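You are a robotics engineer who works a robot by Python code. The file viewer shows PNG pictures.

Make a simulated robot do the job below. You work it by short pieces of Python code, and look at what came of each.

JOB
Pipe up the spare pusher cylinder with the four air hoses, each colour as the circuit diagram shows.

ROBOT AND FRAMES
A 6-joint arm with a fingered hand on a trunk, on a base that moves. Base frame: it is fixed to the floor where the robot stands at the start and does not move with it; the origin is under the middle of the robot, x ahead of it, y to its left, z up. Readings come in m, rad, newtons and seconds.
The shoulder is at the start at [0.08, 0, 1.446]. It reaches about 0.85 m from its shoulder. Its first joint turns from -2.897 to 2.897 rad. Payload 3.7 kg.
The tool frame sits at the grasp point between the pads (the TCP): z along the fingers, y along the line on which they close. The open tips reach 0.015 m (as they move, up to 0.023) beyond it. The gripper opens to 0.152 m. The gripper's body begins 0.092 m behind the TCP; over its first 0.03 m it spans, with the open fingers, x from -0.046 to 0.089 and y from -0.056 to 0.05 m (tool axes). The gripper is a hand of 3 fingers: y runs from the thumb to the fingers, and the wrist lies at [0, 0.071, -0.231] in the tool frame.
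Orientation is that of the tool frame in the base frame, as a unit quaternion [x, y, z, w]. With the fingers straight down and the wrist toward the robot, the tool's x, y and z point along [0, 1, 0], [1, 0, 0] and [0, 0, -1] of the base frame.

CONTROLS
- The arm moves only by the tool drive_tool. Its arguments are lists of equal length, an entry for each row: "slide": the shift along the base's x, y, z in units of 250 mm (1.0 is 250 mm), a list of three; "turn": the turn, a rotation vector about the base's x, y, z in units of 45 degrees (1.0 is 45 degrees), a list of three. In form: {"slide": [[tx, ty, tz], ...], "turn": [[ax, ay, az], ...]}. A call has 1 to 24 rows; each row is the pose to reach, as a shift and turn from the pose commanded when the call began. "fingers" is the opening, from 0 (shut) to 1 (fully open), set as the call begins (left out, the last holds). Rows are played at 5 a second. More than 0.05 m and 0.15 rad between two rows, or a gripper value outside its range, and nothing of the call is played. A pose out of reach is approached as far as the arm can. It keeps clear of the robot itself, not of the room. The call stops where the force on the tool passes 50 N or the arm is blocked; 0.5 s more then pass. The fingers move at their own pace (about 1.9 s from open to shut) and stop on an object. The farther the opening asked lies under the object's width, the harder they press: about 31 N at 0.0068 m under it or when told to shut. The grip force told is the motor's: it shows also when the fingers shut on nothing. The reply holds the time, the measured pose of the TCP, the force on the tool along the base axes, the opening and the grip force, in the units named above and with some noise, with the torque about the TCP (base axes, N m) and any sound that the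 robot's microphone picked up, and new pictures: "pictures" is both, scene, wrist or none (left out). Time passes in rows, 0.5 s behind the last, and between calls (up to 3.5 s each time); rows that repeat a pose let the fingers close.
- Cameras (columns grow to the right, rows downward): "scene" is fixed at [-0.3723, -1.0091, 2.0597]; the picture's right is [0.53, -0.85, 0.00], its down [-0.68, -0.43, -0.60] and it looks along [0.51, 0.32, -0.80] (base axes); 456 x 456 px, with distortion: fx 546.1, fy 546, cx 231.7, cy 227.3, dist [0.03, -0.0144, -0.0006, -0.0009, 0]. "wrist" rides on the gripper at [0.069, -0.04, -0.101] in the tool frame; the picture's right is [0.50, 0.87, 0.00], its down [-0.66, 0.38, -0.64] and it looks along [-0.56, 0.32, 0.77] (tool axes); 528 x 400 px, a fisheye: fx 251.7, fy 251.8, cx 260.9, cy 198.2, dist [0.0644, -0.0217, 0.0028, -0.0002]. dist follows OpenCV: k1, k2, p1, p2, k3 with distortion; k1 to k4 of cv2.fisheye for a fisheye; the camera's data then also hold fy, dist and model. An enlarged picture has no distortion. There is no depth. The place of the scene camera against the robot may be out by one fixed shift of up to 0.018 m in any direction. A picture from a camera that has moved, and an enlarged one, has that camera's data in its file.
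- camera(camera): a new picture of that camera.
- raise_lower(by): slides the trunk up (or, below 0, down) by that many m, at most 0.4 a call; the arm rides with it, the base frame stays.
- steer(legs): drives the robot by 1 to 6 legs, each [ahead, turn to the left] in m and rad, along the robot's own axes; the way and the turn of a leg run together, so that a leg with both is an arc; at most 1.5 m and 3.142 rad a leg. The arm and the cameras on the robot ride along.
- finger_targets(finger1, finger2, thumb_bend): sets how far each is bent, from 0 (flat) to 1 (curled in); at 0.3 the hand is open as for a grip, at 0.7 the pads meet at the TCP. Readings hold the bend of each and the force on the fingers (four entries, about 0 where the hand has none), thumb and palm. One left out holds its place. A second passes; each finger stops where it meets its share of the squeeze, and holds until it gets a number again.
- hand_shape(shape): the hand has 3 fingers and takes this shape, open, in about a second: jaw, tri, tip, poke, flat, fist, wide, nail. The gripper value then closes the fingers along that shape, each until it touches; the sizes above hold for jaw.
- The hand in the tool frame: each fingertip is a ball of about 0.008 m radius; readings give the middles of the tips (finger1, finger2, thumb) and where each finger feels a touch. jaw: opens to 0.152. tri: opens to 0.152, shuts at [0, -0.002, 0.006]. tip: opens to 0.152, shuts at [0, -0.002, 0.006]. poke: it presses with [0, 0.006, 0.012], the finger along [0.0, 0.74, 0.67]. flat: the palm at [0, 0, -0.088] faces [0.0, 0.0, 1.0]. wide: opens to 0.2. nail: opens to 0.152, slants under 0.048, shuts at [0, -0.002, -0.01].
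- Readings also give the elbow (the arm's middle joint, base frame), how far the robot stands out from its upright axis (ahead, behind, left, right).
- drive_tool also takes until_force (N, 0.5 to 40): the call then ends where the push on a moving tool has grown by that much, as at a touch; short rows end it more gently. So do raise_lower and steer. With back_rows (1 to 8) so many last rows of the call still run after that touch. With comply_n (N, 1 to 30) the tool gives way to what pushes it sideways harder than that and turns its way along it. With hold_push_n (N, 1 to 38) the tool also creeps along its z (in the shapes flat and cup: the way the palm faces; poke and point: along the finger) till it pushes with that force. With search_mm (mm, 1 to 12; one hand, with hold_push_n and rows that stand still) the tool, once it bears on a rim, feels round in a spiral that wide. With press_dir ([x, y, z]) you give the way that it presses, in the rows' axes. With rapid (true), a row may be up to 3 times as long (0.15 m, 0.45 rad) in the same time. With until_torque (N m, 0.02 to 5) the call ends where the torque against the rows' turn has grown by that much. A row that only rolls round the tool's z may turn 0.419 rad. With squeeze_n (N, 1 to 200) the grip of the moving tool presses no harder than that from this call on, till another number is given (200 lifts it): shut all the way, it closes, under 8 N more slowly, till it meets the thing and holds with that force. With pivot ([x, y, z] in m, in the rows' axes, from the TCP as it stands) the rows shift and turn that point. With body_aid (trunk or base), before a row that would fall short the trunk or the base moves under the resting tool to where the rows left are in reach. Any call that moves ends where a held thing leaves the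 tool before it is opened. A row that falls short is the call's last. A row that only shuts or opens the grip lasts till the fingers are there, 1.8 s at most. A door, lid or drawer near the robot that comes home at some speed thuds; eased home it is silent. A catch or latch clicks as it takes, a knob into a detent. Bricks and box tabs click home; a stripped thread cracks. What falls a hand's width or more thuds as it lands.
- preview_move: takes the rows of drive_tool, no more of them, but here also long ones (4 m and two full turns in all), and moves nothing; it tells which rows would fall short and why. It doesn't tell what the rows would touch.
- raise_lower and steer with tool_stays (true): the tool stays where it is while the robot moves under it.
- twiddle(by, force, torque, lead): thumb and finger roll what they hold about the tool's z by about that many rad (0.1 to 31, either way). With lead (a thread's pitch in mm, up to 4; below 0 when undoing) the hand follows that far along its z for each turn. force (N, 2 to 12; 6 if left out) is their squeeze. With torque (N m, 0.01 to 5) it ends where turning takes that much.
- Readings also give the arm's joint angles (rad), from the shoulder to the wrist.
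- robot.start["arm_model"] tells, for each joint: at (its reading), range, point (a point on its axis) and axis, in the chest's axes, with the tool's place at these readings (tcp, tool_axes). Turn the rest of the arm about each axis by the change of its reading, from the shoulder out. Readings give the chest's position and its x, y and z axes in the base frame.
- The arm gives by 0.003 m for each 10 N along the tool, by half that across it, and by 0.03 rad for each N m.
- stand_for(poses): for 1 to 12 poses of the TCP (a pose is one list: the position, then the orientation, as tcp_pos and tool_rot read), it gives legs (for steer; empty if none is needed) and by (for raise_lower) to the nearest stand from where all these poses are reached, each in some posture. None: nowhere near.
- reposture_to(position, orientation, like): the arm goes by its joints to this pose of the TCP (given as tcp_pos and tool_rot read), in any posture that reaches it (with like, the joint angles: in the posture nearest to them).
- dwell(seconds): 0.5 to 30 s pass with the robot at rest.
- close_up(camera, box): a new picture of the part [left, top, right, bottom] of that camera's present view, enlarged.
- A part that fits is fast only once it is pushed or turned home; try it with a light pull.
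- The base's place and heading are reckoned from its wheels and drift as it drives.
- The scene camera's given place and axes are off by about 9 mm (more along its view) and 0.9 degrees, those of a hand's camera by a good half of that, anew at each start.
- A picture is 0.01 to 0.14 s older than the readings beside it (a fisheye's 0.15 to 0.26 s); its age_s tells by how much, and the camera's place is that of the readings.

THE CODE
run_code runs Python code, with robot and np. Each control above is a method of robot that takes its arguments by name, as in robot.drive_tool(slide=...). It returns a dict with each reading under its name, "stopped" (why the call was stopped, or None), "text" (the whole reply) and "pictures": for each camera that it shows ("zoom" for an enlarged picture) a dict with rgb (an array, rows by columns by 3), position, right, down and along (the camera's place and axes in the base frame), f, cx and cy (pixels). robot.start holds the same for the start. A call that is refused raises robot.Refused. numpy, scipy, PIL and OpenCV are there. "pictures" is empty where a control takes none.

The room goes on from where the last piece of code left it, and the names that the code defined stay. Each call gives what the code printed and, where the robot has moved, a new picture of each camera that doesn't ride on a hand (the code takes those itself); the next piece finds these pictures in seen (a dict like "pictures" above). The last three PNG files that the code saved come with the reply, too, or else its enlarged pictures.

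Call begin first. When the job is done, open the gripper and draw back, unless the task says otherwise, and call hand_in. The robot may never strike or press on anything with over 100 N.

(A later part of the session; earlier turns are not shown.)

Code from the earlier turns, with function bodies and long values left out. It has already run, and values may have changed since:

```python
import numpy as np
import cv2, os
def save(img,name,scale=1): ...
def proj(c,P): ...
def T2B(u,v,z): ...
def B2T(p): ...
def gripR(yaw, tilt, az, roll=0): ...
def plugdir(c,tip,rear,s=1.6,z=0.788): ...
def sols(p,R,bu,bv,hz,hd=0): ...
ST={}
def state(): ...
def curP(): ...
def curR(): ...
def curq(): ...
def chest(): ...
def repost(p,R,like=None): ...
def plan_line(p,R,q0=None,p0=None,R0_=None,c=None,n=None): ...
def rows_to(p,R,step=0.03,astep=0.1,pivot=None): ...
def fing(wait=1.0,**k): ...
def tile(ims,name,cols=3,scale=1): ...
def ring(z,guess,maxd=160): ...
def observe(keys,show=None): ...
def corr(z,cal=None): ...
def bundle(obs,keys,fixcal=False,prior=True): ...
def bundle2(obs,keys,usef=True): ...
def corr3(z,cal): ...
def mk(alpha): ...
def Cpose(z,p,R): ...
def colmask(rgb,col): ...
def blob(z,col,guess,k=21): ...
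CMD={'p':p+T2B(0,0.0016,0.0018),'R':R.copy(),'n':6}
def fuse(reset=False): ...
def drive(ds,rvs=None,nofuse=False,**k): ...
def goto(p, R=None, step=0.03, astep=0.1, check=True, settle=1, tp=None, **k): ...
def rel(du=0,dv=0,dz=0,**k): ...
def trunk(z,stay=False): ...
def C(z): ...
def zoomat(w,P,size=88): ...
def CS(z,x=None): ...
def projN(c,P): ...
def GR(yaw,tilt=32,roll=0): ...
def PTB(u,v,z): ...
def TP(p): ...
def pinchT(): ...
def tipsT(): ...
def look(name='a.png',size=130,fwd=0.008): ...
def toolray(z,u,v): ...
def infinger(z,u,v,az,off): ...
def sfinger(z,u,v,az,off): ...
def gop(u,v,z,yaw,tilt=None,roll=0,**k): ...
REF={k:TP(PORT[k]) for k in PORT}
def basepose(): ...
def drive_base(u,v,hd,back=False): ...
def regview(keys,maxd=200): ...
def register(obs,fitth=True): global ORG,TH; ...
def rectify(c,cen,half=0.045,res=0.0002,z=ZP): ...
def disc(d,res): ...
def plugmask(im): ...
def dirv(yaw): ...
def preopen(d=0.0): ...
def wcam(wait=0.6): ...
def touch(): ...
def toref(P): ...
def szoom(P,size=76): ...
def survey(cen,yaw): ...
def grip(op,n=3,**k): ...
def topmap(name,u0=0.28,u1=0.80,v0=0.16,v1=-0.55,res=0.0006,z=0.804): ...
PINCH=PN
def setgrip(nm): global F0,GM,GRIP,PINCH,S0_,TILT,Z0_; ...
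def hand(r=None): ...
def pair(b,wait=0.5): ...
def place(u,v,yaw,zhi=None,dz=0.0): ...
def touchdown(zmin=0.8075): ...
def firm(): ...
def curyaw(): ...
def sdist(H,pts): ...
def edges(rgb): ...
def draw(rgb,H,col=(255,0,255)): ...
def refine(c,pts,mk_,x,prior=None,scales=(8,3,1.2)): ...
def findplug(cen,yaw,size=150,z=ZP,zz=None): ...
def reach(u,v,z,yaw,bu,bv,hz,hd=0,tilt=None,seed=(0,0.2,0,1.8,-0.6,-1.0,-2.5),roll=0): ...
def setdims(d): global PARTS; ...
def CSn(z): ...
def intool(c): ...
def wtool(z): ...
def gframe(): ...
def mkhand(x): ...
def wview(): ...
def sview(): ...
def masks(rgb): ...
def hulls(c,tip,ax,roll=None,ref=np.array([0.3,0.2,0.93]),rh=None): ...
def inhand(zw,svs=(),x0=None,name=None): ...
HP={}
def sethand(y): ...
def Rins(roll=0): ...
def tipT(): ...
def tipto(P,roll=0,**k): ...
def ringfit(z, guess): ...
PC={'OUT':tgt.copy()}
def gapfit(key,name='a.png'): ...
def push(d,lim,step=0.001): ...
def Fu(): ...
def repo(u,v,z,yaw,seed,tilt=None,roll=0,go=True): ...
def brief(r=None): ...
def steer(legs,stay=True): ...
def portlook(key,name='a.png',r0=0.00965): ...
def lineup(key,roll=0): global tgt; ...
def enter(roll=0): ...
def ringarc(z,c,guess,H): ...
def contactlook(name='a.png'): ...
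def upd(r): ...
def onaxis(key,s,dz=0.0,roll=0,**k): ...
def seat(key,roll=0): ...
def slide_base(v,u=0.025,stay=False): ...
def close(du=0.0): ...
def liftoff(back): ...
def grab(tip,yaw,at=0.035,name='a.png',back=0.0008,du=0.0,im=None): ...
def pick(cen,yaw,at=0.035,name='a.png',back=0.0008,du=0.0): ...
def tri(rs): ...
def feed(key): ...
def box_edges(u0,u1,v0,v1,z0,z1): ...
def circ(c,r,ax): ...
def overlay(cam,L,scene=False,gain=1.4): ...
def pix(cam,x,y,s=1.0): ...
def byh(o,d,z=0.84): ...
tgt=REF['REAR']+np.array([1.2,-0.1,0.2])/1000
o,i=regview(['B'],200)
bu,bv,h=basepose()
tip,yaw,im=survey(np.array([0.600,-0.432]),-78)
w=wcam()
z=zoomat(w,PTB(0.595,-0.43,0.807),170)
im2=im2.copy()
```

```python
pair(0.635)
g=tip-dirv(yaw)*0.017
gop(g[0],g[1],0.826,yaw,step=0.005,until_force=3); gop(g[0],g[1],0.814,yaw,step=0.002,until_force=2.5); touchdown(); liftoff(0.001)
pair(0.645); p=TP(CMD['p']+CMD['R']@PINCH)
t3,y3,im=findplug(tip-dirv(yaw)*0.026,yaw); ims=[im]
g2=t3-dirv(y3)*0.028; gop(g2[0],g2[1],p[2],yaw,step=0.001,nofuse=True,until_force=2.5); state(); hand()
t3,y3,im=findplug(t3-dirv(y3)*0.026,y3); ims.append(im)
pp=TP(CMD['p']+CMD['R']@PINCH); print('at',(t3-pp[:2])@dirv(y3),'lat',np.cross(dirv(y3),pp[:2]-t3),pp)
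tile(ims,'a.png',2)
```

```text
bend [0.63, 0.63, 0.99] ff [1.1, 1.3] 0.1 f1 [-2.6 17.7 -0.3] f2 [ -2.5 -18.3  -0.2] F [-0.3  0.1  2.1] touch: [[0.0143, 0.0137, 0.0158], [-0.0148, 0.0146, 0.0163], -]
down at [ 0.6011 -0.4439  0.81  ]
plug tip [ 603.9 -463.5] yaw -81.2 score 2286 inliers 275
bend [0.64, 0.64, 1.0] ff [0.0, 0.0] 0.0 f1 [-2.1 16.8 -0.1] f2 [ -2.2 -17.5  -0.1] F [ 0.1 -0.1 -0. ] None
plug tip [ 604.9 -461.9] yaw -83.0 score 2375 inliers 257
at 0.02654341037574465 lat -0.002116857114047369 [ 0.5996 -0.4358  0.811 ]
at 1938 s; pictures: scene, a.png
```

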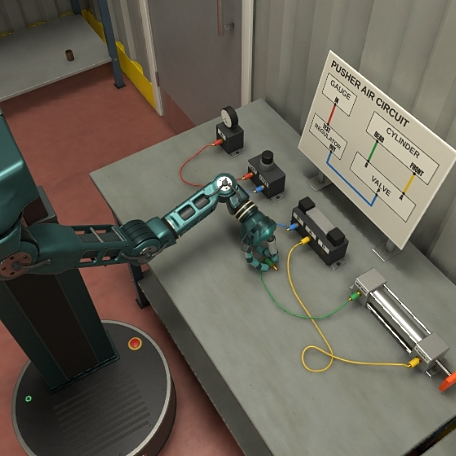

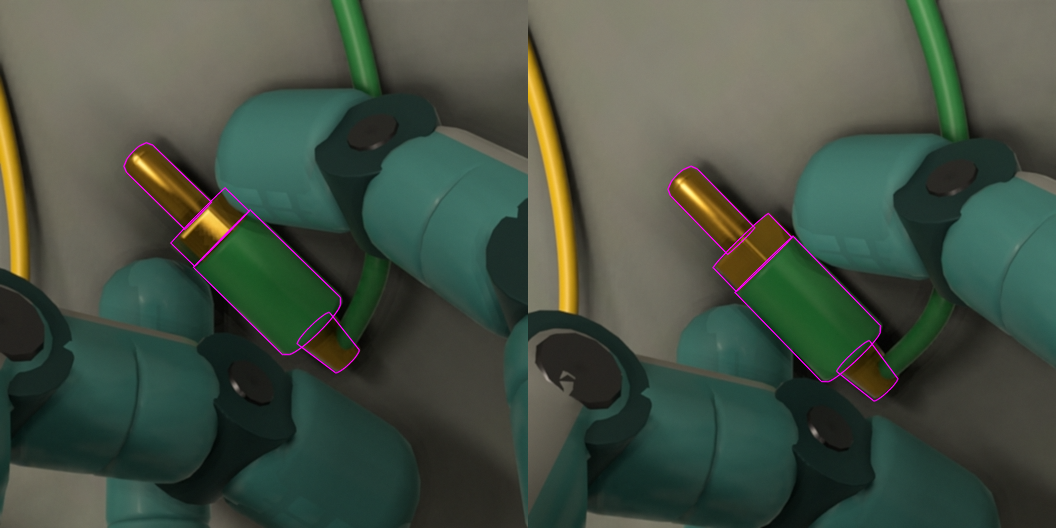

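```python
ims=[]
for i in range(2):
    g2=t3-dirv(y3)*0.0345; gop(g2[0],g2[1],p[2],(yaw+y3)/2,step=0.001,nofuse=True,until_force=2.5); state(); hand()
    t3,y3,im=findplug(t3-dirv(y3)*0.026,y3); ims.append(im)
    pp=TP(CMD['p']+CMD['R']@PINCH); at=(t3-pp[:2])@dirv(y3); print('at',at,'lat',np.cross(dirv(y3),pp[:2]-t3),pp)
    if at>0.032: break
tile(ims,'a.png',2)
```

```text
bend [0.64, 0.64, 1.0] ff [0.0, 0.0] 0.0 f1 [-2.1 16.8 -0.1] f2 [ -2.2 -17.5  -0.1] F [-0.2  0.  -0.2] None
plug tip [ 601.6 -455.1] yaw -90.1 score 2325 inliers 248
at 0.027435034487376112 lat -0.0008983115981522343 [ 0.6007 -0.4277  0.811 ]
bend [0.64, 0.64, 1.0] ff [0.0, 0.0] 0.1 f1 [-2.1 16.8 -0.1] f2 [ -2.2 -17.5  -0.1] F [-0.3 -0.3 -0.3] None
plug tip [ 602.8 -445.8] yaw -88.3 score 2334 inliers 249
at 0.025193955479295416 lat -0.0003848611106018348 [ 0.6017 -0.4206  0.811 ]
at 1945 s; pictures: scene, a.png
```

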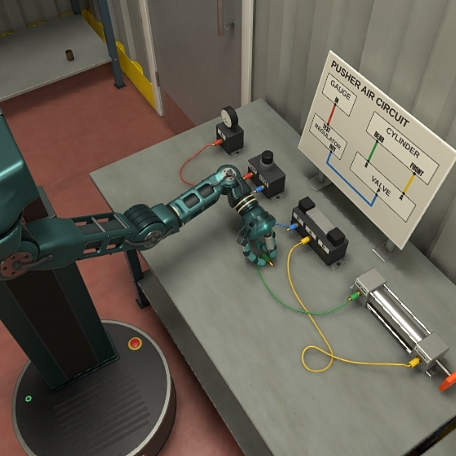

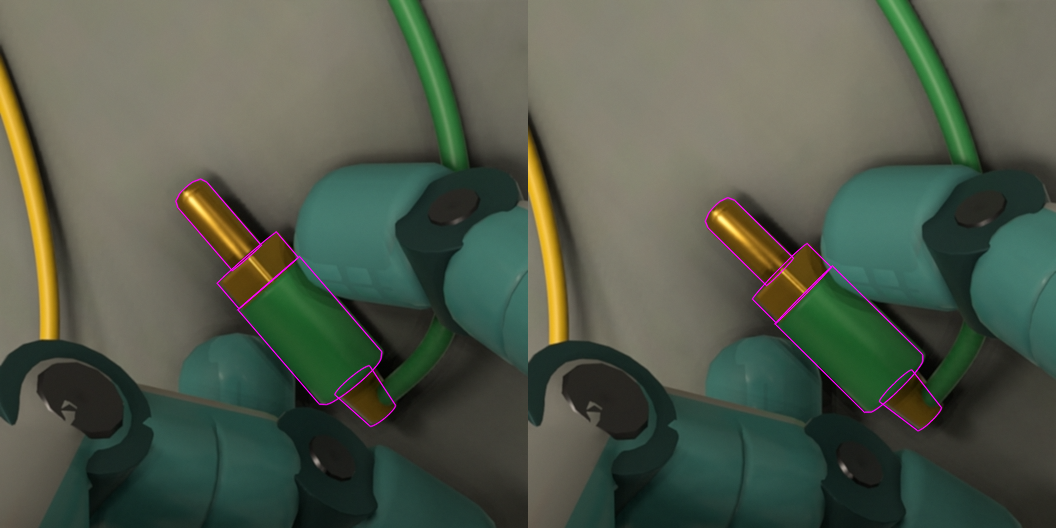

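```python
pair(0.655); d_=-dirv(y3)*0.0025; rel(du=d_[0],dv=d_[1],nofuse=True,step=0.001); state(); hand()
ok=close(); print(ok)
if ok:
    rel(dz=0.012,step=0.004); firm(); zw=wview(); y=inhand(zw,name='b.png'); sethand(y)
brief()
```

```text
bend [0.65, 0.65, 0.99] ff [0.0, 0.0] 0.0 f1 [-0.9 15.8 -0.4] f2 [ -0.9 -14.9   0.3] F [-0.2 -0.  -0.2] None
bend [0.66, 0.66, 1.0] ff [1.3, 1.5] 0.0 f1 [ 0.  14.7 -0.8] f2 [ -0.2 -12.5  -0.2] F [ 0.1 -0.6 -0.1] touch: [[0.0083, 0.008, 0.0077], [-0.0071, 0.009, 0.0072], -]
bend [0.66, 0.66, 1.0] ff [3.6, 3.9] 0.0 f1 [-0.4 12.7  1.4] f2 [  0.8 -13.4   1.5] F [-0.   0.5  2.2] touch: [[0.007, 0.0072, 0.0101], [-0.0072, 0.0076, 0.009], -]
bend [0.66, 0.66, 1.0] ff [2.7, 2.8] 0.0 f1 [-0.4 12.7  1.4] f2 [  0.8 -13.4   1.5] F [-0.1 -0.  -0.4] touch: [[0.0069, 0.0079, 0.0098], [-0.0067, 0.0098, 0.0086], -]
True
bend [0.67, 0.67, 1.0] ff [11.3, 11.1] 0.0 f1 [ 0.8 10.4  0.9] f2 [  1.4 -11.4   0.9] F [-0.   0.1 -0.4] touch: [[0.0054, 0.0065, 0.0095], [-0.0073, 0.0078, 0.0099], -]
in hand: tip fwd 28.3 right -0.1 up -5.7  yaw(right) 0.3 pitch(up) -0.1 [-0.02 -0.1   0.14 -0.04] [398]
t 1957.8 pinch [ 0.6014 -0.4182  0.831 ] F [ 0.   0.2 -0.7] q [-1.742, 0.887, 0.0, 0.812, -1.227, -1.627, -1.686] stop None chestz 1.1949
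at 1958 s; pictures: scene, b.png
```

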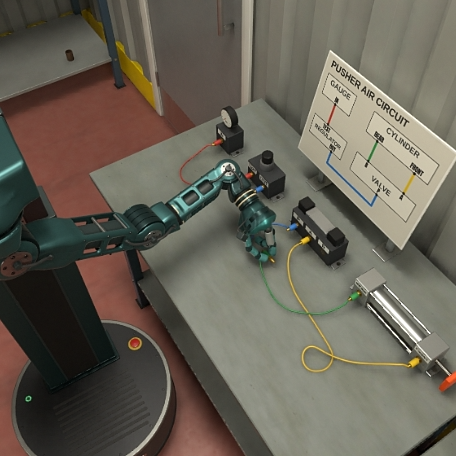

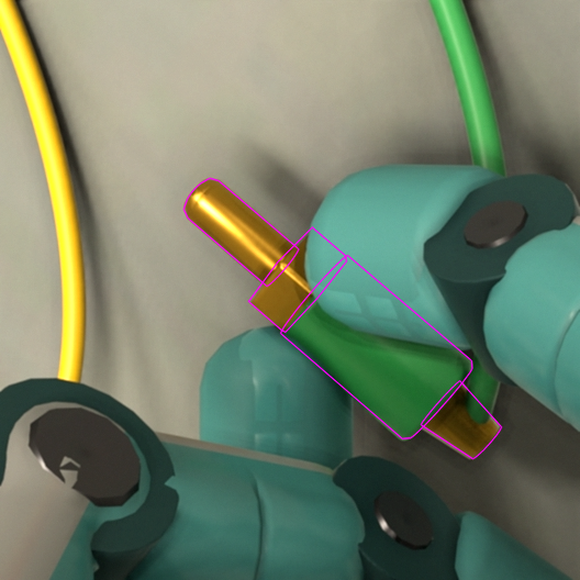

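```python
gop(0.59,-0.425,0.84,-45,step=0.006,astep=0.05); brief()
steer([[0.16,0]],stay=True); hand()
gop(0.59,-0.425,0.84,-15,step=0.006,astep=0.05); trunk(1.24,stay=True); 
steer([[0.16,0]],stay=True); hand()
gop(0.595,-0.425,0.835,2,step=0.006,astep=0.05); brief()
w=wcam(); o,i=regview(['B'],200); print([k for k,_ in o])
if o: print(byh(*o[0][1]))
tile([w['rgb'],look('a.png',200)['rgb'],szoom(PTB(0.58,-0.47,0.82),100)['rgb']],'a.png',3)
```

```text
t 1961.1 pinch [ 0.5899 -0.4248  0.8399] F [ 0.   0.2 -0.7] q [-1.649, 0.485, 0.0, 1.627, -0.833, -1.189, -2.4] stop None chestz 1.1949
t 1965.1 pinch [ 0.5895 -0.417   0.8401] F [ 0.   0.2 -0.7] q [-1.995, 0.599, 0.0, 1.417, -1.073, -1.384, -2.135] stop None chestz 1.1954
base [  0.033  -0.393 -92.602]
bend [0.67, 0.67, 1.0] ff [11.0, 10.2] 0.0 f1 [ 2.2 10.6  0.6] f2 [  1.4 -11.4   0.9] F [ 0.   0.2 -0.7] touch: [[0.0058, 0.0074, 0.0095], [-0.0069, 0.0077, 0.0086], -]
t 1973.1 pinch [ 0.5902 -0.4255  0.8389] F [ 0.   0.2 -0.7] q [-2.169, 0.567, 0.0, 1.307, -0.922, -1.033, -2.199] stop None chestz 1.2368
base [  0.025  -0.545 -92.373]
bend [0.67, 0.68, 1.0] ff [9.4, 8.9] 0.1 f1 [ 2.2 10.6  0.6] f2 [  2.8 -10.8  -0.2] F [ 0.   0.2 -0.7] touch: [[0.006, 0.007, 0.0085], [-0.0067, 0.0073, 0.009], -]
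t 1974.6 pinch [ 0.5949 -0.4249  0.8349] F [ 0.   0.2 -0.7] q [-2.075, 0.487, 0.0, 1.436, -0.562, -0.815, -2.581] stop None chestz 1.2368
[]
at 1976 s; pictures: scene, a.png
```

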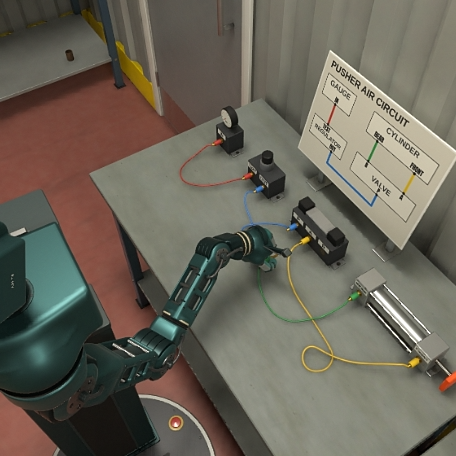

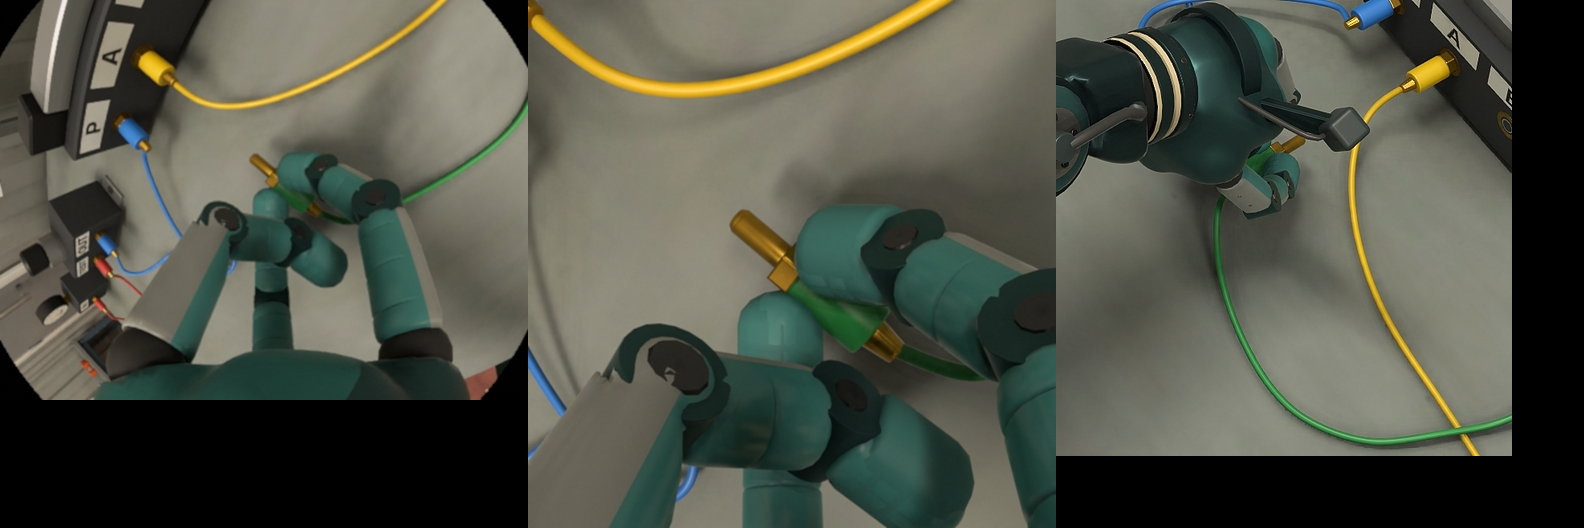

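```python
gop(0.595,-0.425,0.820,2,step=0.004); gop(0.595,-0.425,0.8130,2,step=0.001,until_force=2.5); state(); hand()
drive([[0,0,0]],nofuse=True,squeeze_n=16); pair(0.635,0.5); hand()
pp=TP(CMD['p']+CMD['R']@PINCH)
t3,y3,im=findplug(pp[:2]+dirv(2)*0.003,2); ims=[im]
g2=t3-dirv(y3)*0.034
gop(g2[0],g2[1],0.8135,float(np.clip(y3,-15,12)),step=0.001,until_force=2.5); touchdown(); liftoff(0.0006); state(); hand()
t3,y3,im=findplug(t3-dirv(y3)*0.026,y3); ims.append(im)
pp=TP(CMD['p']+CMD['R']@PINCH); print('at',(t3-pp[:2])@dirv(y3),'lat',np.cross(dirv(y3),pp[:2]-t3),pp)
tile(ims,'a.png',2)
```

```text
bend [0.68, 0.68, 1.0] ff [9.9, 10.0] 0.0 f1 [ 1.5 10.5 -0.1] f2 [  2.8 -10.8  -0.2] F [0.4 0.  1.6] touch: [[0.0062, 0.0075, 0.0108], [-0.006, 0.008, 0.011], -]
bend [0.63, 0.63, 0.99] ff [0.0, 0.0] 0.1 f1 [-2.8 18.2  0.5] f2 [ -3.3 -19.    0.1] F [ 0.5 -0.   0. ] None
plug tip [ 622.2 -424.4] yaw 0.5 score 2169 inliers 325
bend [0.63, 0.63, 0.99] ff [0.4, 2.5] 0.0 f1 [-3.4 18.3  0.5] f2 [ -2.3 -19.    1. ] F [-0.1  0.   2.7] touch: [[0.0149, 0.0138, 0.0157], [-0.0152, 0.0141, 0.0163], -]
down at [ 0.5881 -0.4247  0.8103]
bend [0.63, 0.63, 1.0] ff [1.2, 0.6] 0.0 f1 [-2.8 18.5  0.4] f2 [ -3.6 -20.2  -0.1] F [-0.5 -0.1  2.3] touch: [[0.0147, 0.0143, 0.0161], [-0.0162, 0.0151, 0.0145], -]
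plug tip [ 622.2 -423.5] yaw 0.5 score 2133 inliers 310
at 0.03425429987016887 lat 0.00010267116640544078 [ 0.588  -0.4238  0.8115]
at 1991 s; pictures: scene, a.png
```

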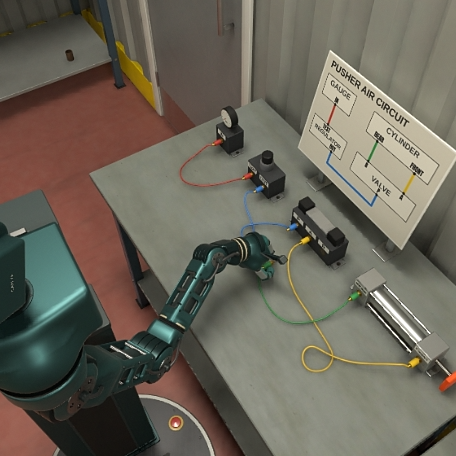

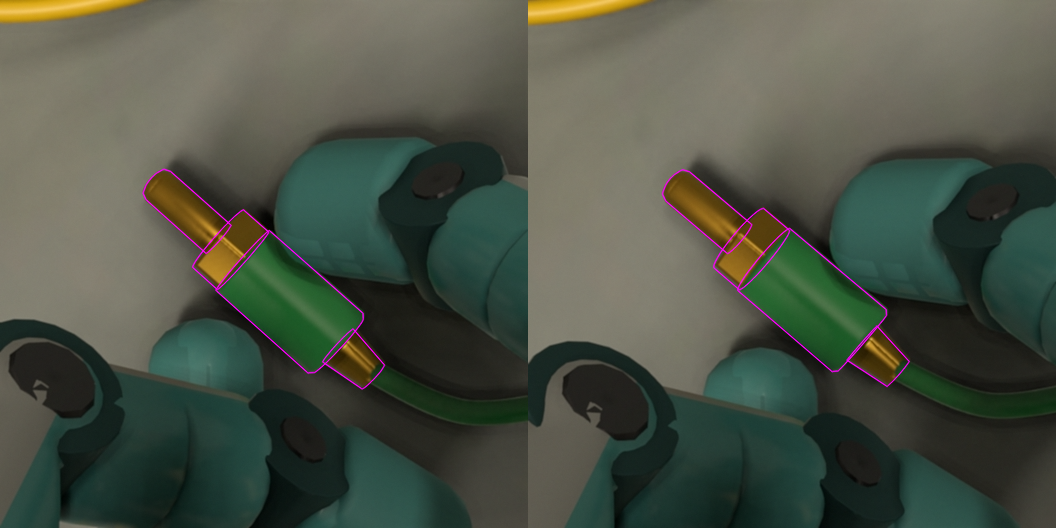

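```python
ok=close(); print(ok)
if ok:
    rel(dz=0.015,step=0.004); firm(); zw=wview(); y=inhand(zw,name='b.png'); sethand(y)
    obs=[];ims=[]
    gop(0.60,-0.46,0.89,-3,step=0.008); o,i=regview(['B'],150); obs+=o; ims+=i
    gop(0.62,-0.495,0.875,-3,step=0.008); o,i=regview(['B'],150); obs+=o; ims+=i
    w=wcam(); print([(k,byh(*r).round(4)) for k,r in obs]); tile(ims,'a.png',3); save(w['rgb'],'c.png',1.4); brief(); hand()
```

```text
bend [0.64, 0.69, 1.0] ff [0.8, 0.9] 0.0 f1 [-2.6 17.9  0.1] f2 [  1.9 -11.3  -1.8] F [ 0.  -0.2 -0.3] touch: [[0.0095, 0.009, 0.006], [-0.0035, 0.0081, 0.0064], -]
bend [0.64, 0.69, 1.0] ff [8.0, 4.5] 0.0 f1 [-1.9 17.4  2.6] f2 [ 3.2 -8.3  1.1] F [-0.9  0.   3. ] touch: [[0.0118, 0.011, 0.013], [-0.0027, 0.0068, 0.0094], -]
bend [0.62, 0.71, 1.0] ff [3.8, 4.0] 0.1 f1 [-2.8 18.7  3. ] f2 [ 4.6 -6.1 -0.8] F [ 0.4  0.2 -0.1] touch: [[0.0134, 0.0094, 0.0119], [0.0, 0.006, 0.0076], -]
True
bend [0.63, 0.71, 1.0] ff [14.2, 14.7] 0.1 f1 [-1.8 18.2  2.6] f2 [ 5.2 -5.4 -1.8] F [ 0.3 -0.   0.1] touch: [[0.0133, 0.0089, 0.0102], [-0.0007, 0.0057, 0.0113], -]
in hand: tip fwd 34.9 right 13.0 up -4.6  yaw(right) 13.3 pitch(up) -2.0 [-0.01 -0.26 44.44 -0.01] [526]
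[('B', array([ 0.7225, -0.4873,  0.84  ])), ('B', array([ 0.7243, -0.4873,  0.84  ]))]
t 2008.9 pinch [ 0.6203 -0.4949  0.8746] F [-0.3  0.1 -0.4] q [-1.939, 0.525, 0.0, 1.52, -0.454, -0.901, -2.712] stop None chestz 1.2361
bend [0.63, 0.71, 1.0] ff [14.3, 14.9] 0.0 f1 [-1.8 18.2  2.6] f2 [ 5.2 -5.4 -1.8] F [-0.3  0.1 -0.4] touch: [[0.0116, 0.0089, 0.0096], [-0.0009, 0.0051, 0.0109], -]
at 2009 s; pictures: scene, b.png, a.png, c.png
```

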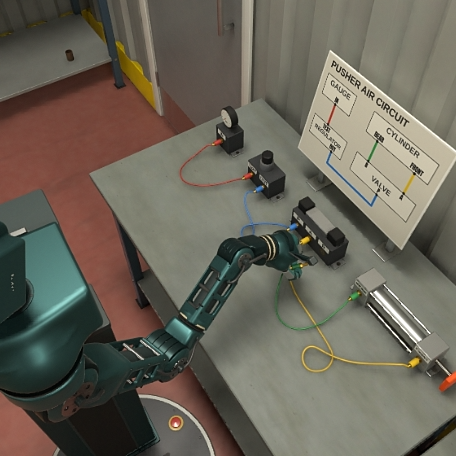

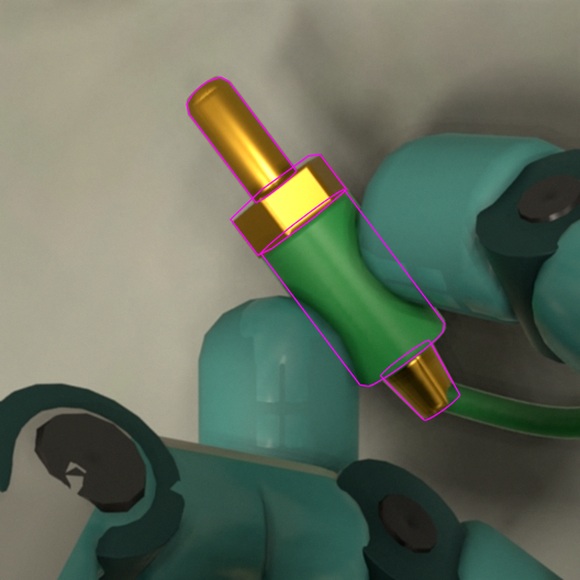

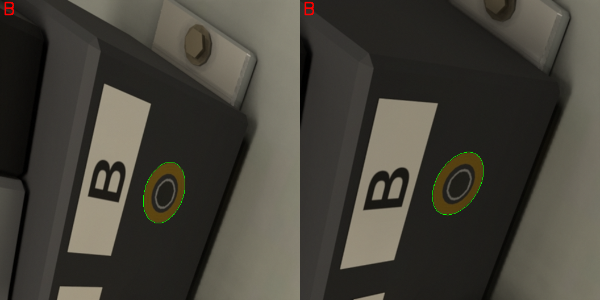

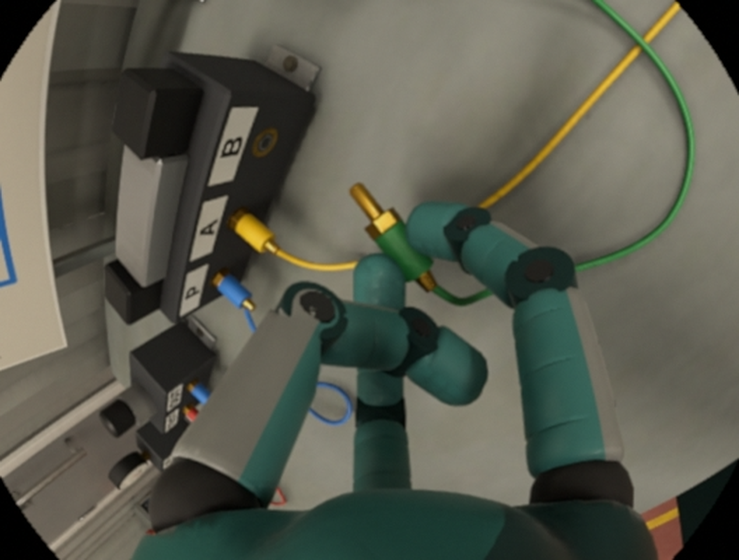

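```python
register(obs,fitth=False)
gop(0.61,-0.49,0.885,-3,step=0.008)
steer([[0.11,0]],stay=True); trunk(1.21,stay=True)
bu,bv,h=basepose(); print(reach(0.70,-0.487,0.845,13.3,bu,bv-0.08,ST['chest position'][2],h,seed=curq()),reach(0.675,-0.4924,0.84,0,bu,bv-0.08,ST['chest position'][2],h,seed=curq()))
obs=[];ims=[]
o,i=regview(['B'],150); obs+=o; ims+=i
gop(0.62,-0.48,0.875,8,step=0.008); o,i=regview(['B'],150); obs+=o; ims+=i
print([(k,byh(*r).round(4)) for k,r in obs]); tile(ims,'c.png',3)
register(obs,fitth=False)
lineup('B'); hand()
```

```text
registered [-0.0003  0.0051  0.    ] res [('B', 0.8), ('B', 0.7)] base [  0.025  -0.55  -92.373]
t 2013.3 pinch [ 0.6081 -0.4877  0.8842] F [-0.3  0.1 -0.4] q [-2.171, 0.675, 0.0, 1.279, -0.723, -0.942, -2.428] stop None chestz 1.2357
base [  0.022  -0.663 -92.373]
[-2.13  1.14  0.24 -1.08 -0.29 -1.98] e=0.014 el=1.10 [-2.21  1.13  0.24 -1.26 -0.57 -1.71] e=0.009 el=1.10
[('B', array([ 0.7229, -0.4881,  0.84  ])), ('B', array([ 0.7231, -0.4881,  0.84  ]))]
registered [-0.0008  0.0043 -0.    ] res [('B', 0.1), ('B', 0.1)] base [  0.023  -0.667 -92.373]
in hand: tip fwd 34.7 right 13.2 up -2.6  yaw(right) 15.0 pitch(up) 2.9 [-0.01 -0.21 44.44 -0.  ] [514]
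port by plane [ 0.  -0.8  2.5] r 9.58 | by height [0.8 0.5 0. ] | by size [ 0.3 -0.4  1.6]
port by plane [ 0.  -1.2  2.3] r 9.49 | by height [ 0.6 -0.   0. ] | by size [ 0.5 -0.1  0.2]
t 2022.5 pinch [ 0.6744 -0.489   0.8454] F [-0.1 -0.  -0.3] q [-2.021, 0.857, 0.0, 0.888, -0.246, -0.592, -2.875] stop None chestz 1.2129
tgt-ref [ 0.5 -0.1  0.2]
bend [0.63, 0.71, 1.0] ff [14.2, 15.5] 0.1 f1 [-2.3 16.9  3.2] f2 [ 5.2 -5.4 -1.8] F [-0.1 -0.  -0.3] touch: [[0.0112, 0.0088, 0.0091], [-0.0008, 0.0061, 0.0117], -]
at 2022 s; pictures: scene, c.png, b.png, a.png
```

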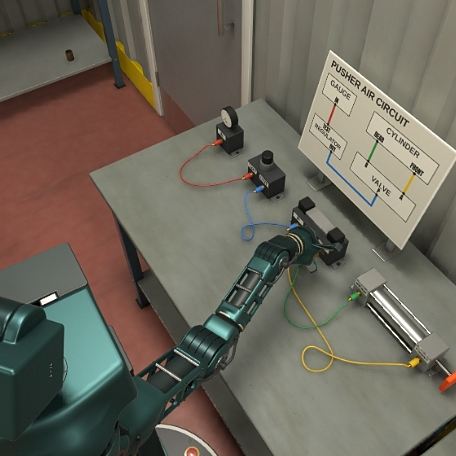

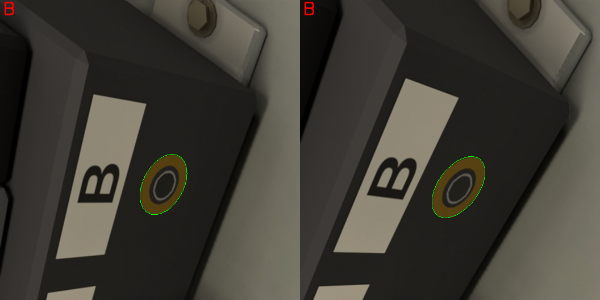

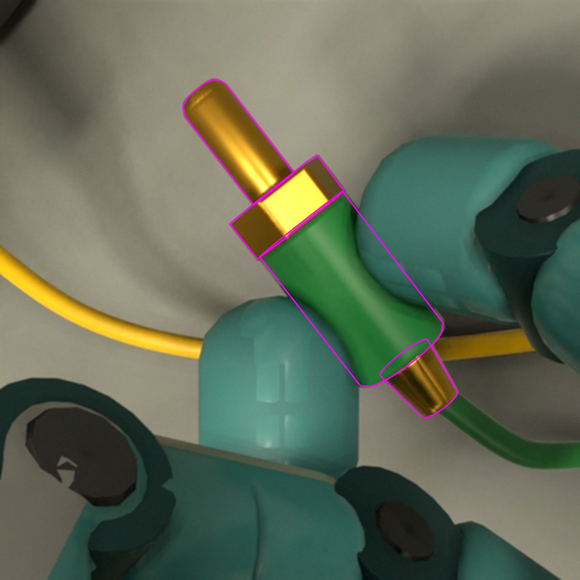

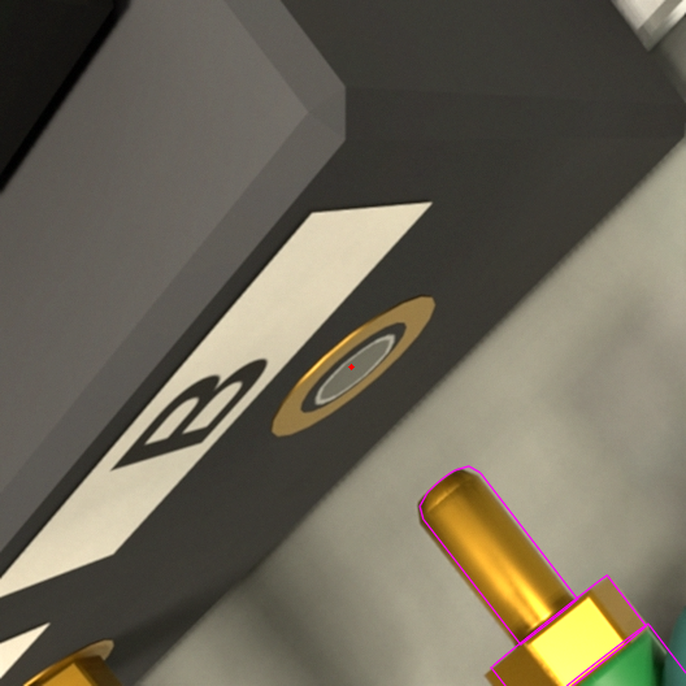

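```python
bu,bv,h=basepose(); print(reach(0.70,-0.487,0.845,15,bu,bv,ST['chest position'][2],h,seed=curq()),reach(0.675,-0.4924,0.84,0,bu,bv,ST['chest position'][2],h,seed=curq()))
zw=wview(); y=inhand(zw,x0=HP['y'],name='b.png'); sethand(y)
tipto(tgt+[-0.011,0,0],step=0.003); e2=portlook('B','c.png'); tgt=e2[0]*0.5+e2[1]*0.5; PC['B']=tgt.copy(); print((tgt-REF['B'])*1000)
ok=enter(); print(ok,Fu())
```

```text
[-2.01  0.92  0.72 -0.3  -0.44 -2.82] e=0.000 el=1.04 [-2.1   0.86  0.83 -0.79 -0.67 -2.3 ] e=0.000 el=1.02
in hand: tip fwd 35.0 right 12.7 up -3.6  yaw(right) 13.7 pitch(up) 0.3 [ 0.02 -0.22 42.88 -0.03] [533]
port by plane [ 0.  -0.5  1.2] r 9.71 | by height [0.3 0.1 0. ] | by size [-0.2 -0.9  2. ]
[ 0.0491 -0.3962  1.0015]
pinch read [-36.9   4.7   4.3] stopped in row 9: the force on the tool changed by as much a
bend [0.63, 0.71, 1.0] ff [12.8, 14.1] 0.0 f1 [-2.3 16.9  3.2] f2 [ 5.2 -5.4 -1.8] F [-1.1 -0.2 -0.7] touch: [[0.0123, 0.0099, 0.0087], [-0.0009, 0.0061, 0.009], -]
False -0.9890203995840643
at 2029 s; pictures: scene, b.png, c.png, a.png
```

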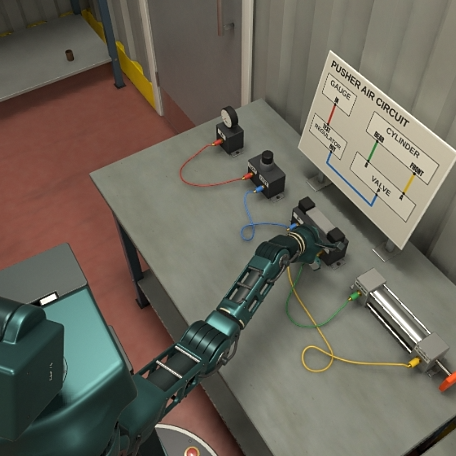

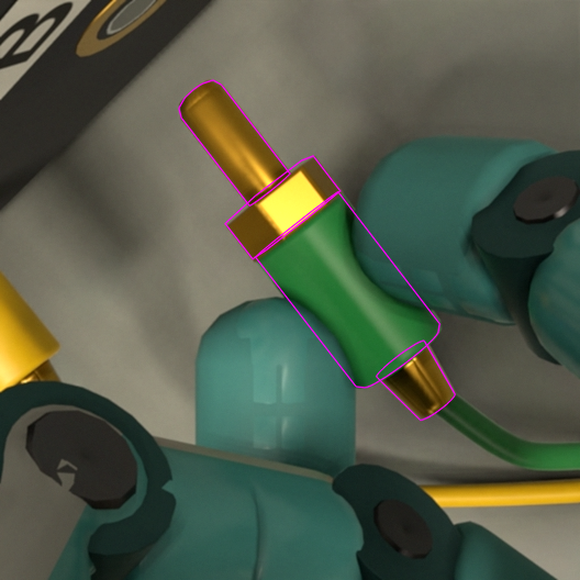

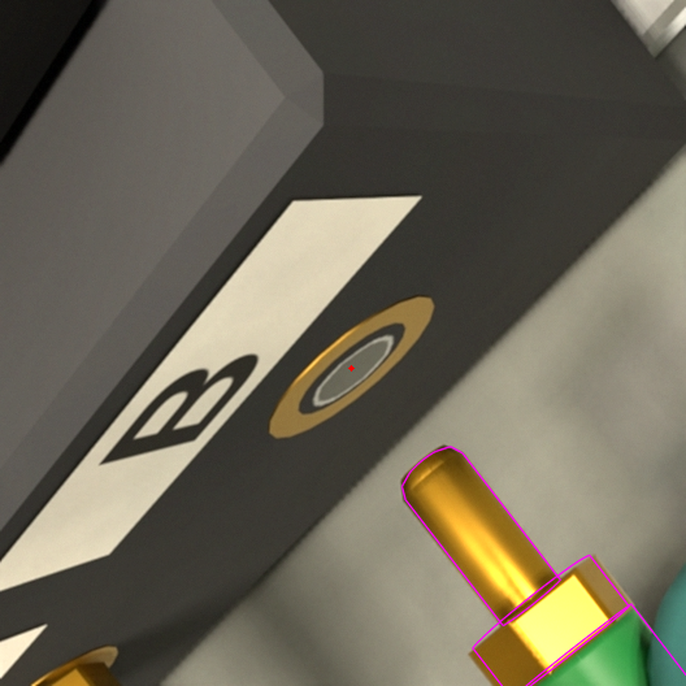

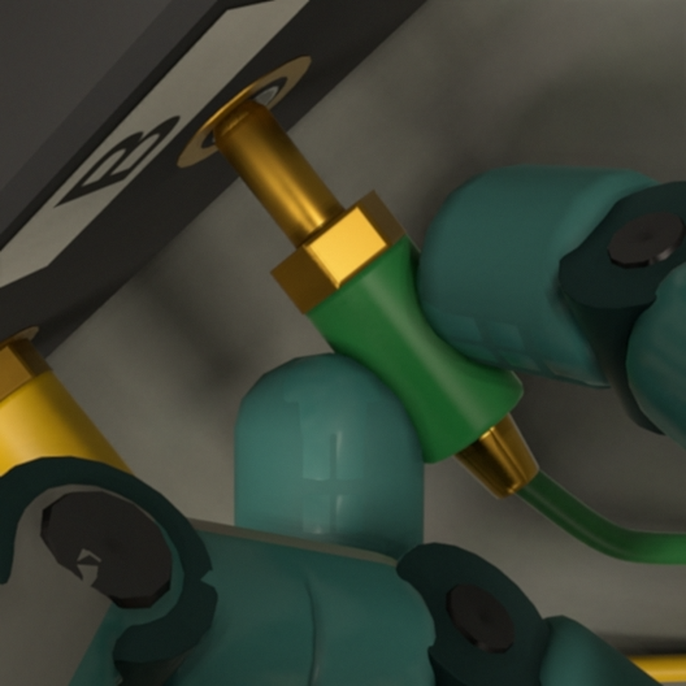

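```python
w=wcam(); tipB=CMD['p']+CMD['R']@HP['tip']
zz=zoomat(w,tipB,60); c=C(zz)
zw=zoomat(w,CMD['p']+CMD['R']@(PINCH+gframe()[0]*0.009),130)
im=np.clip(zz['rgb']*2.0,0,255).astype(np.uint8)
o=im.copy(); o=draw(o,hulls(c,tipB,CMD['R']@HP['ax']))
for l in [circ(tgt,0.0096,0),circ(tgt,0.0036,0)]:
    q=np.array([proj(c,PTB(*p_)) for p_ in l]); cv2.polylines(o,[np.round(q).astype(np.int32)],False,(0,255,255),1,cv2.LINE_AA)
print('tip',(TP(tipB)-tgt)*1000,proj(c,tipB),'ring',proj(c,PTB(*tgt)),'dv',proj(c,PTB(*(tgt+[0,0.001,0])))-proj(c,PTB(*tgt)),'dz',proj(c,PTB(*(tgt+[0,0,0.001])))-proj(c,PTB(*tgt)),'du',proj(c,PTB(*(tgt+[0.001,0,0])))-proj(c,PTB(*tgt)))
tile([im,o],'a.png',2,1.5)
```

```text
tip [ 1.4292  0.2141 -0.881 ] [265.8349 272.5248] ring [274.8469 288.8933] dv [-9.1699  9.0043] dz [-6.3705  2.5038] du [ -8.8687 -11.3416]
at 2030 s; pictures: scene, a.png
```

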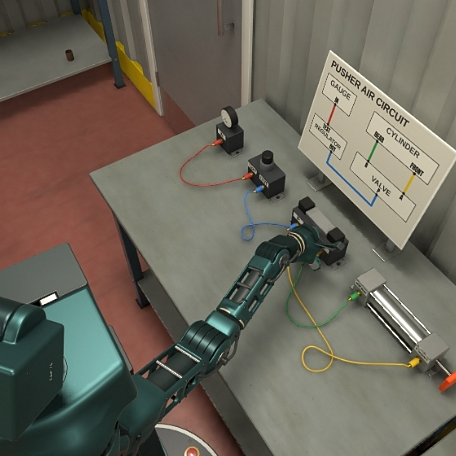

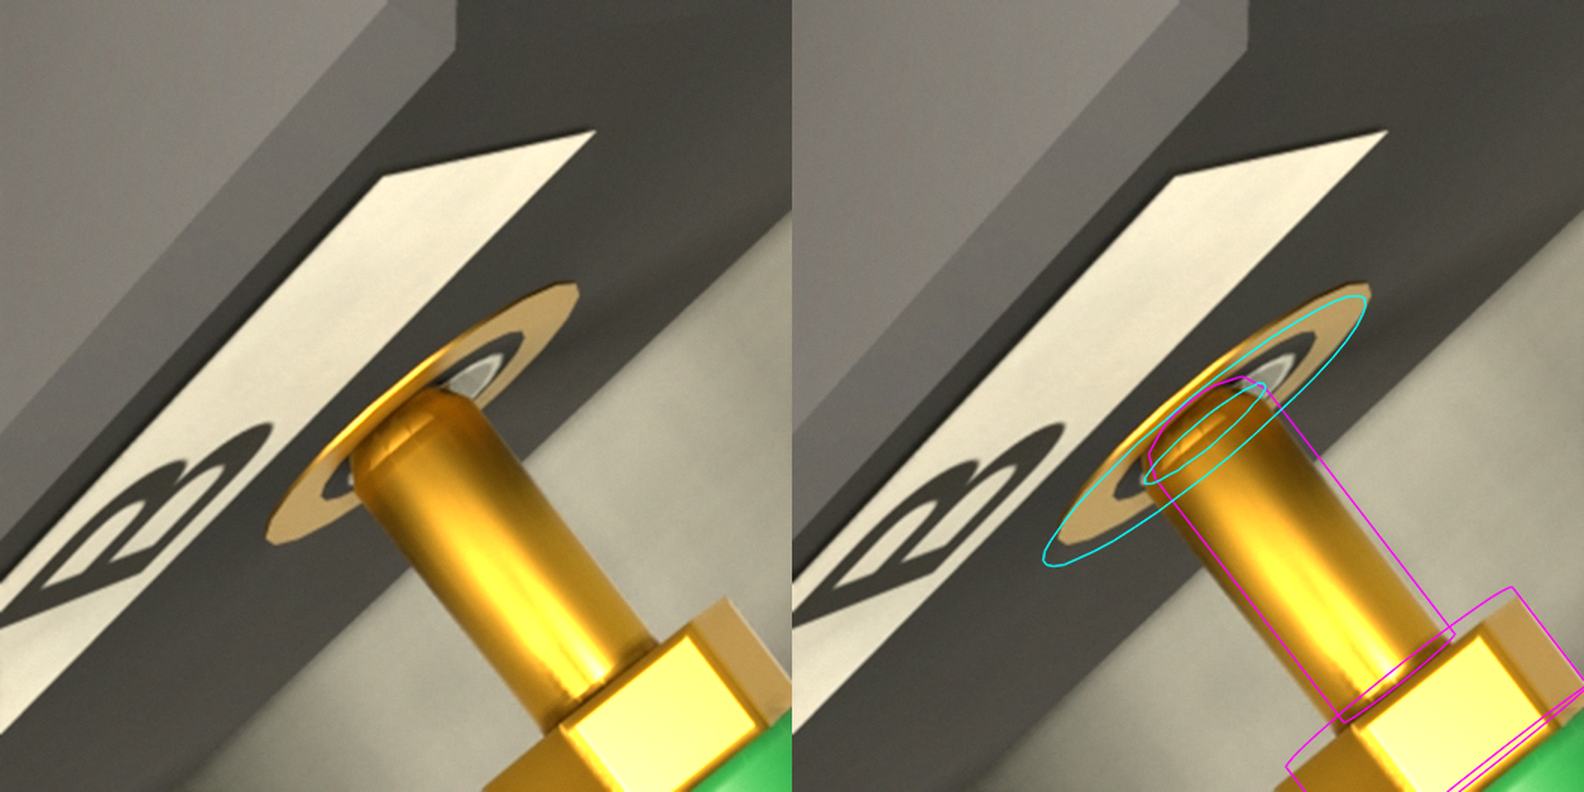

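```python
rel(du=-0.002,nofuse=True,step=0.002); rel(dz=-0.0013,dv=-0.0002,nofuse=True,step=0.002); state()
for i in range(10):
    rel(du=0.0008,nofuse=True,step=0.001); state(); print(i,round(Fu(),1),B2T(np.array(ST.get('mean force',ST['ft_force']))).round(1),((TP(curP()+curR()@PINCH)-tgt)*1000).round(1))
    if Fu()<-5.5: break
w=wcam(); zz=zoomat(w,CMD['p']+CMD['R']@HP['tip'],70); save(np.clip(zz['rgb']*2.0,0,255).astype(np.uint8),'a.png',1.4); hand()
```

```text
0 -0.4 [-0.4 -0.3 -0.4] [-35.6   4.6   2.7]
1 -0.5 [-0.5 -0.2 -0.4] [-36.3   4.1   3.2]
2 -3.4 [-3.4 -0.4 -0.7] [-36.1   4.5   2.7]
3 -5.2 [-5.2 -0.6 -0.4] [-36.2   4.6   2.7]
4 -5.1 [-5.1 -0.7 -0.6] [-36.1   4.5   2.7]
5 -5.4 [-5.4 -0.5 -0.4] [-36.1   4.7   2.2]
6 -7.4 [-7.4 -0.3 -0.2] [-35.9   4.6   2.4]
bend [0.63, 0.72, 1.0] ff [12.4, 11.9] 0.0 f1 [-2.3 17.7  2.2] f2 [ 5.1 -5.1 -3.3] F [-7.  -0.5 -0.3] touch: [[0.0125, 0.0086, 0.0087], [0.0004, 0.0053, 0.0073], -]
at 2040 s; pictures: scene, a.png
```

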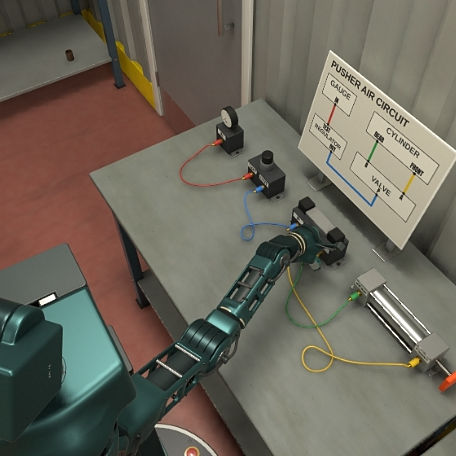

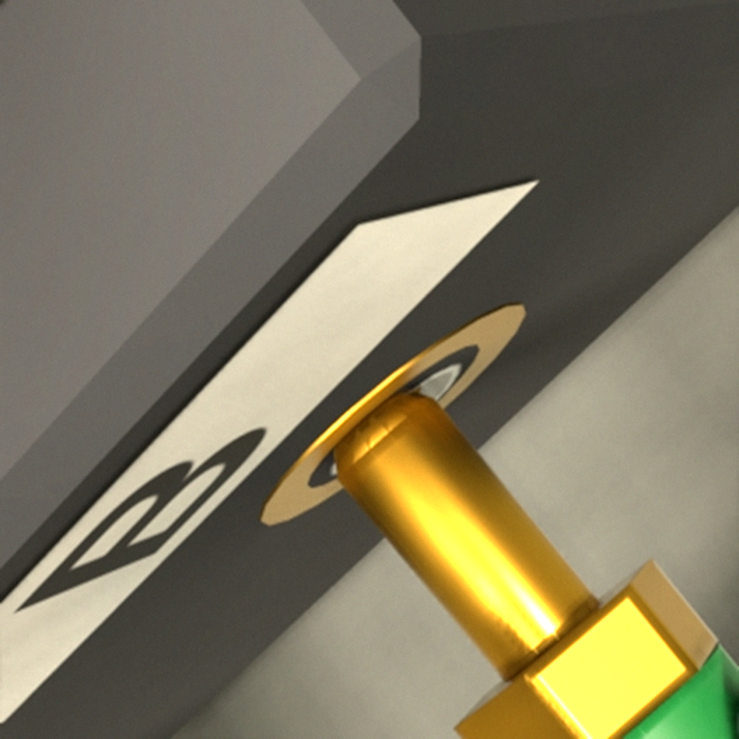

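```python
def creep(n=9,lim=-5.0):
    for i in range(n):
        rel(du=0.0008,nofuse=True,step=0.001); state(); print(i,B2T(np.array(ST.get('mean force',ST['ft_force']))).round(1),((TP(curP()+curR()@PINCH)-tgt)*1000).round(1))
        if Fu()<lim: break
def tippic():
    w=wcam(); zz=zoomat(w,CMD['p']+CMD['R']@HP['tip'],70); return np.clip(zz['rgb']*2.0,0,255).astype(np.uint8)
rel(du=-0.0055,nofuse=True,step=0.002); rel(dv=-0.0009,nofuse=True,step=0.002); state()
a=tippic(); zw=wview(); y=inhand(zw,x0=HP['y'],name='b.png')
creep(10); b=tippic(); tile([a,b],'a.png',2,1.4); hand()
```

```text
in hand: tip fwd 34.7 right 12.9 up -1.4  yaw(right) 14.6 pitch(up) 4.2 [ 0.04 -0.25 50.46  0.05] [524]
0 [0.2 0.3 0.1] [-36.1   2.8   0.8]
1 [-1.1 -0.2 -0.2] [-36.1   3.3   4.1]
2 [-4.  -0.  -0.1] [-35.9   3.4   3.8]
3 [-6.1 -0.2 -0.2] [-35.7   3.5   3.7]
bend [0.63, 0.72, 1.0] ff [13.5, 12.9] 0.0 f1 [-1.9 17.1  2.8] f2 [ 6.3 -3.5 -2.3] F [-5.7  0.3 -0.2] touch: [[0.0124, 0.0095, 0.0096], [0.0, 0.0054, 0.0062], -]
at 2048 s; pictures: scene, b.png, a.png
```

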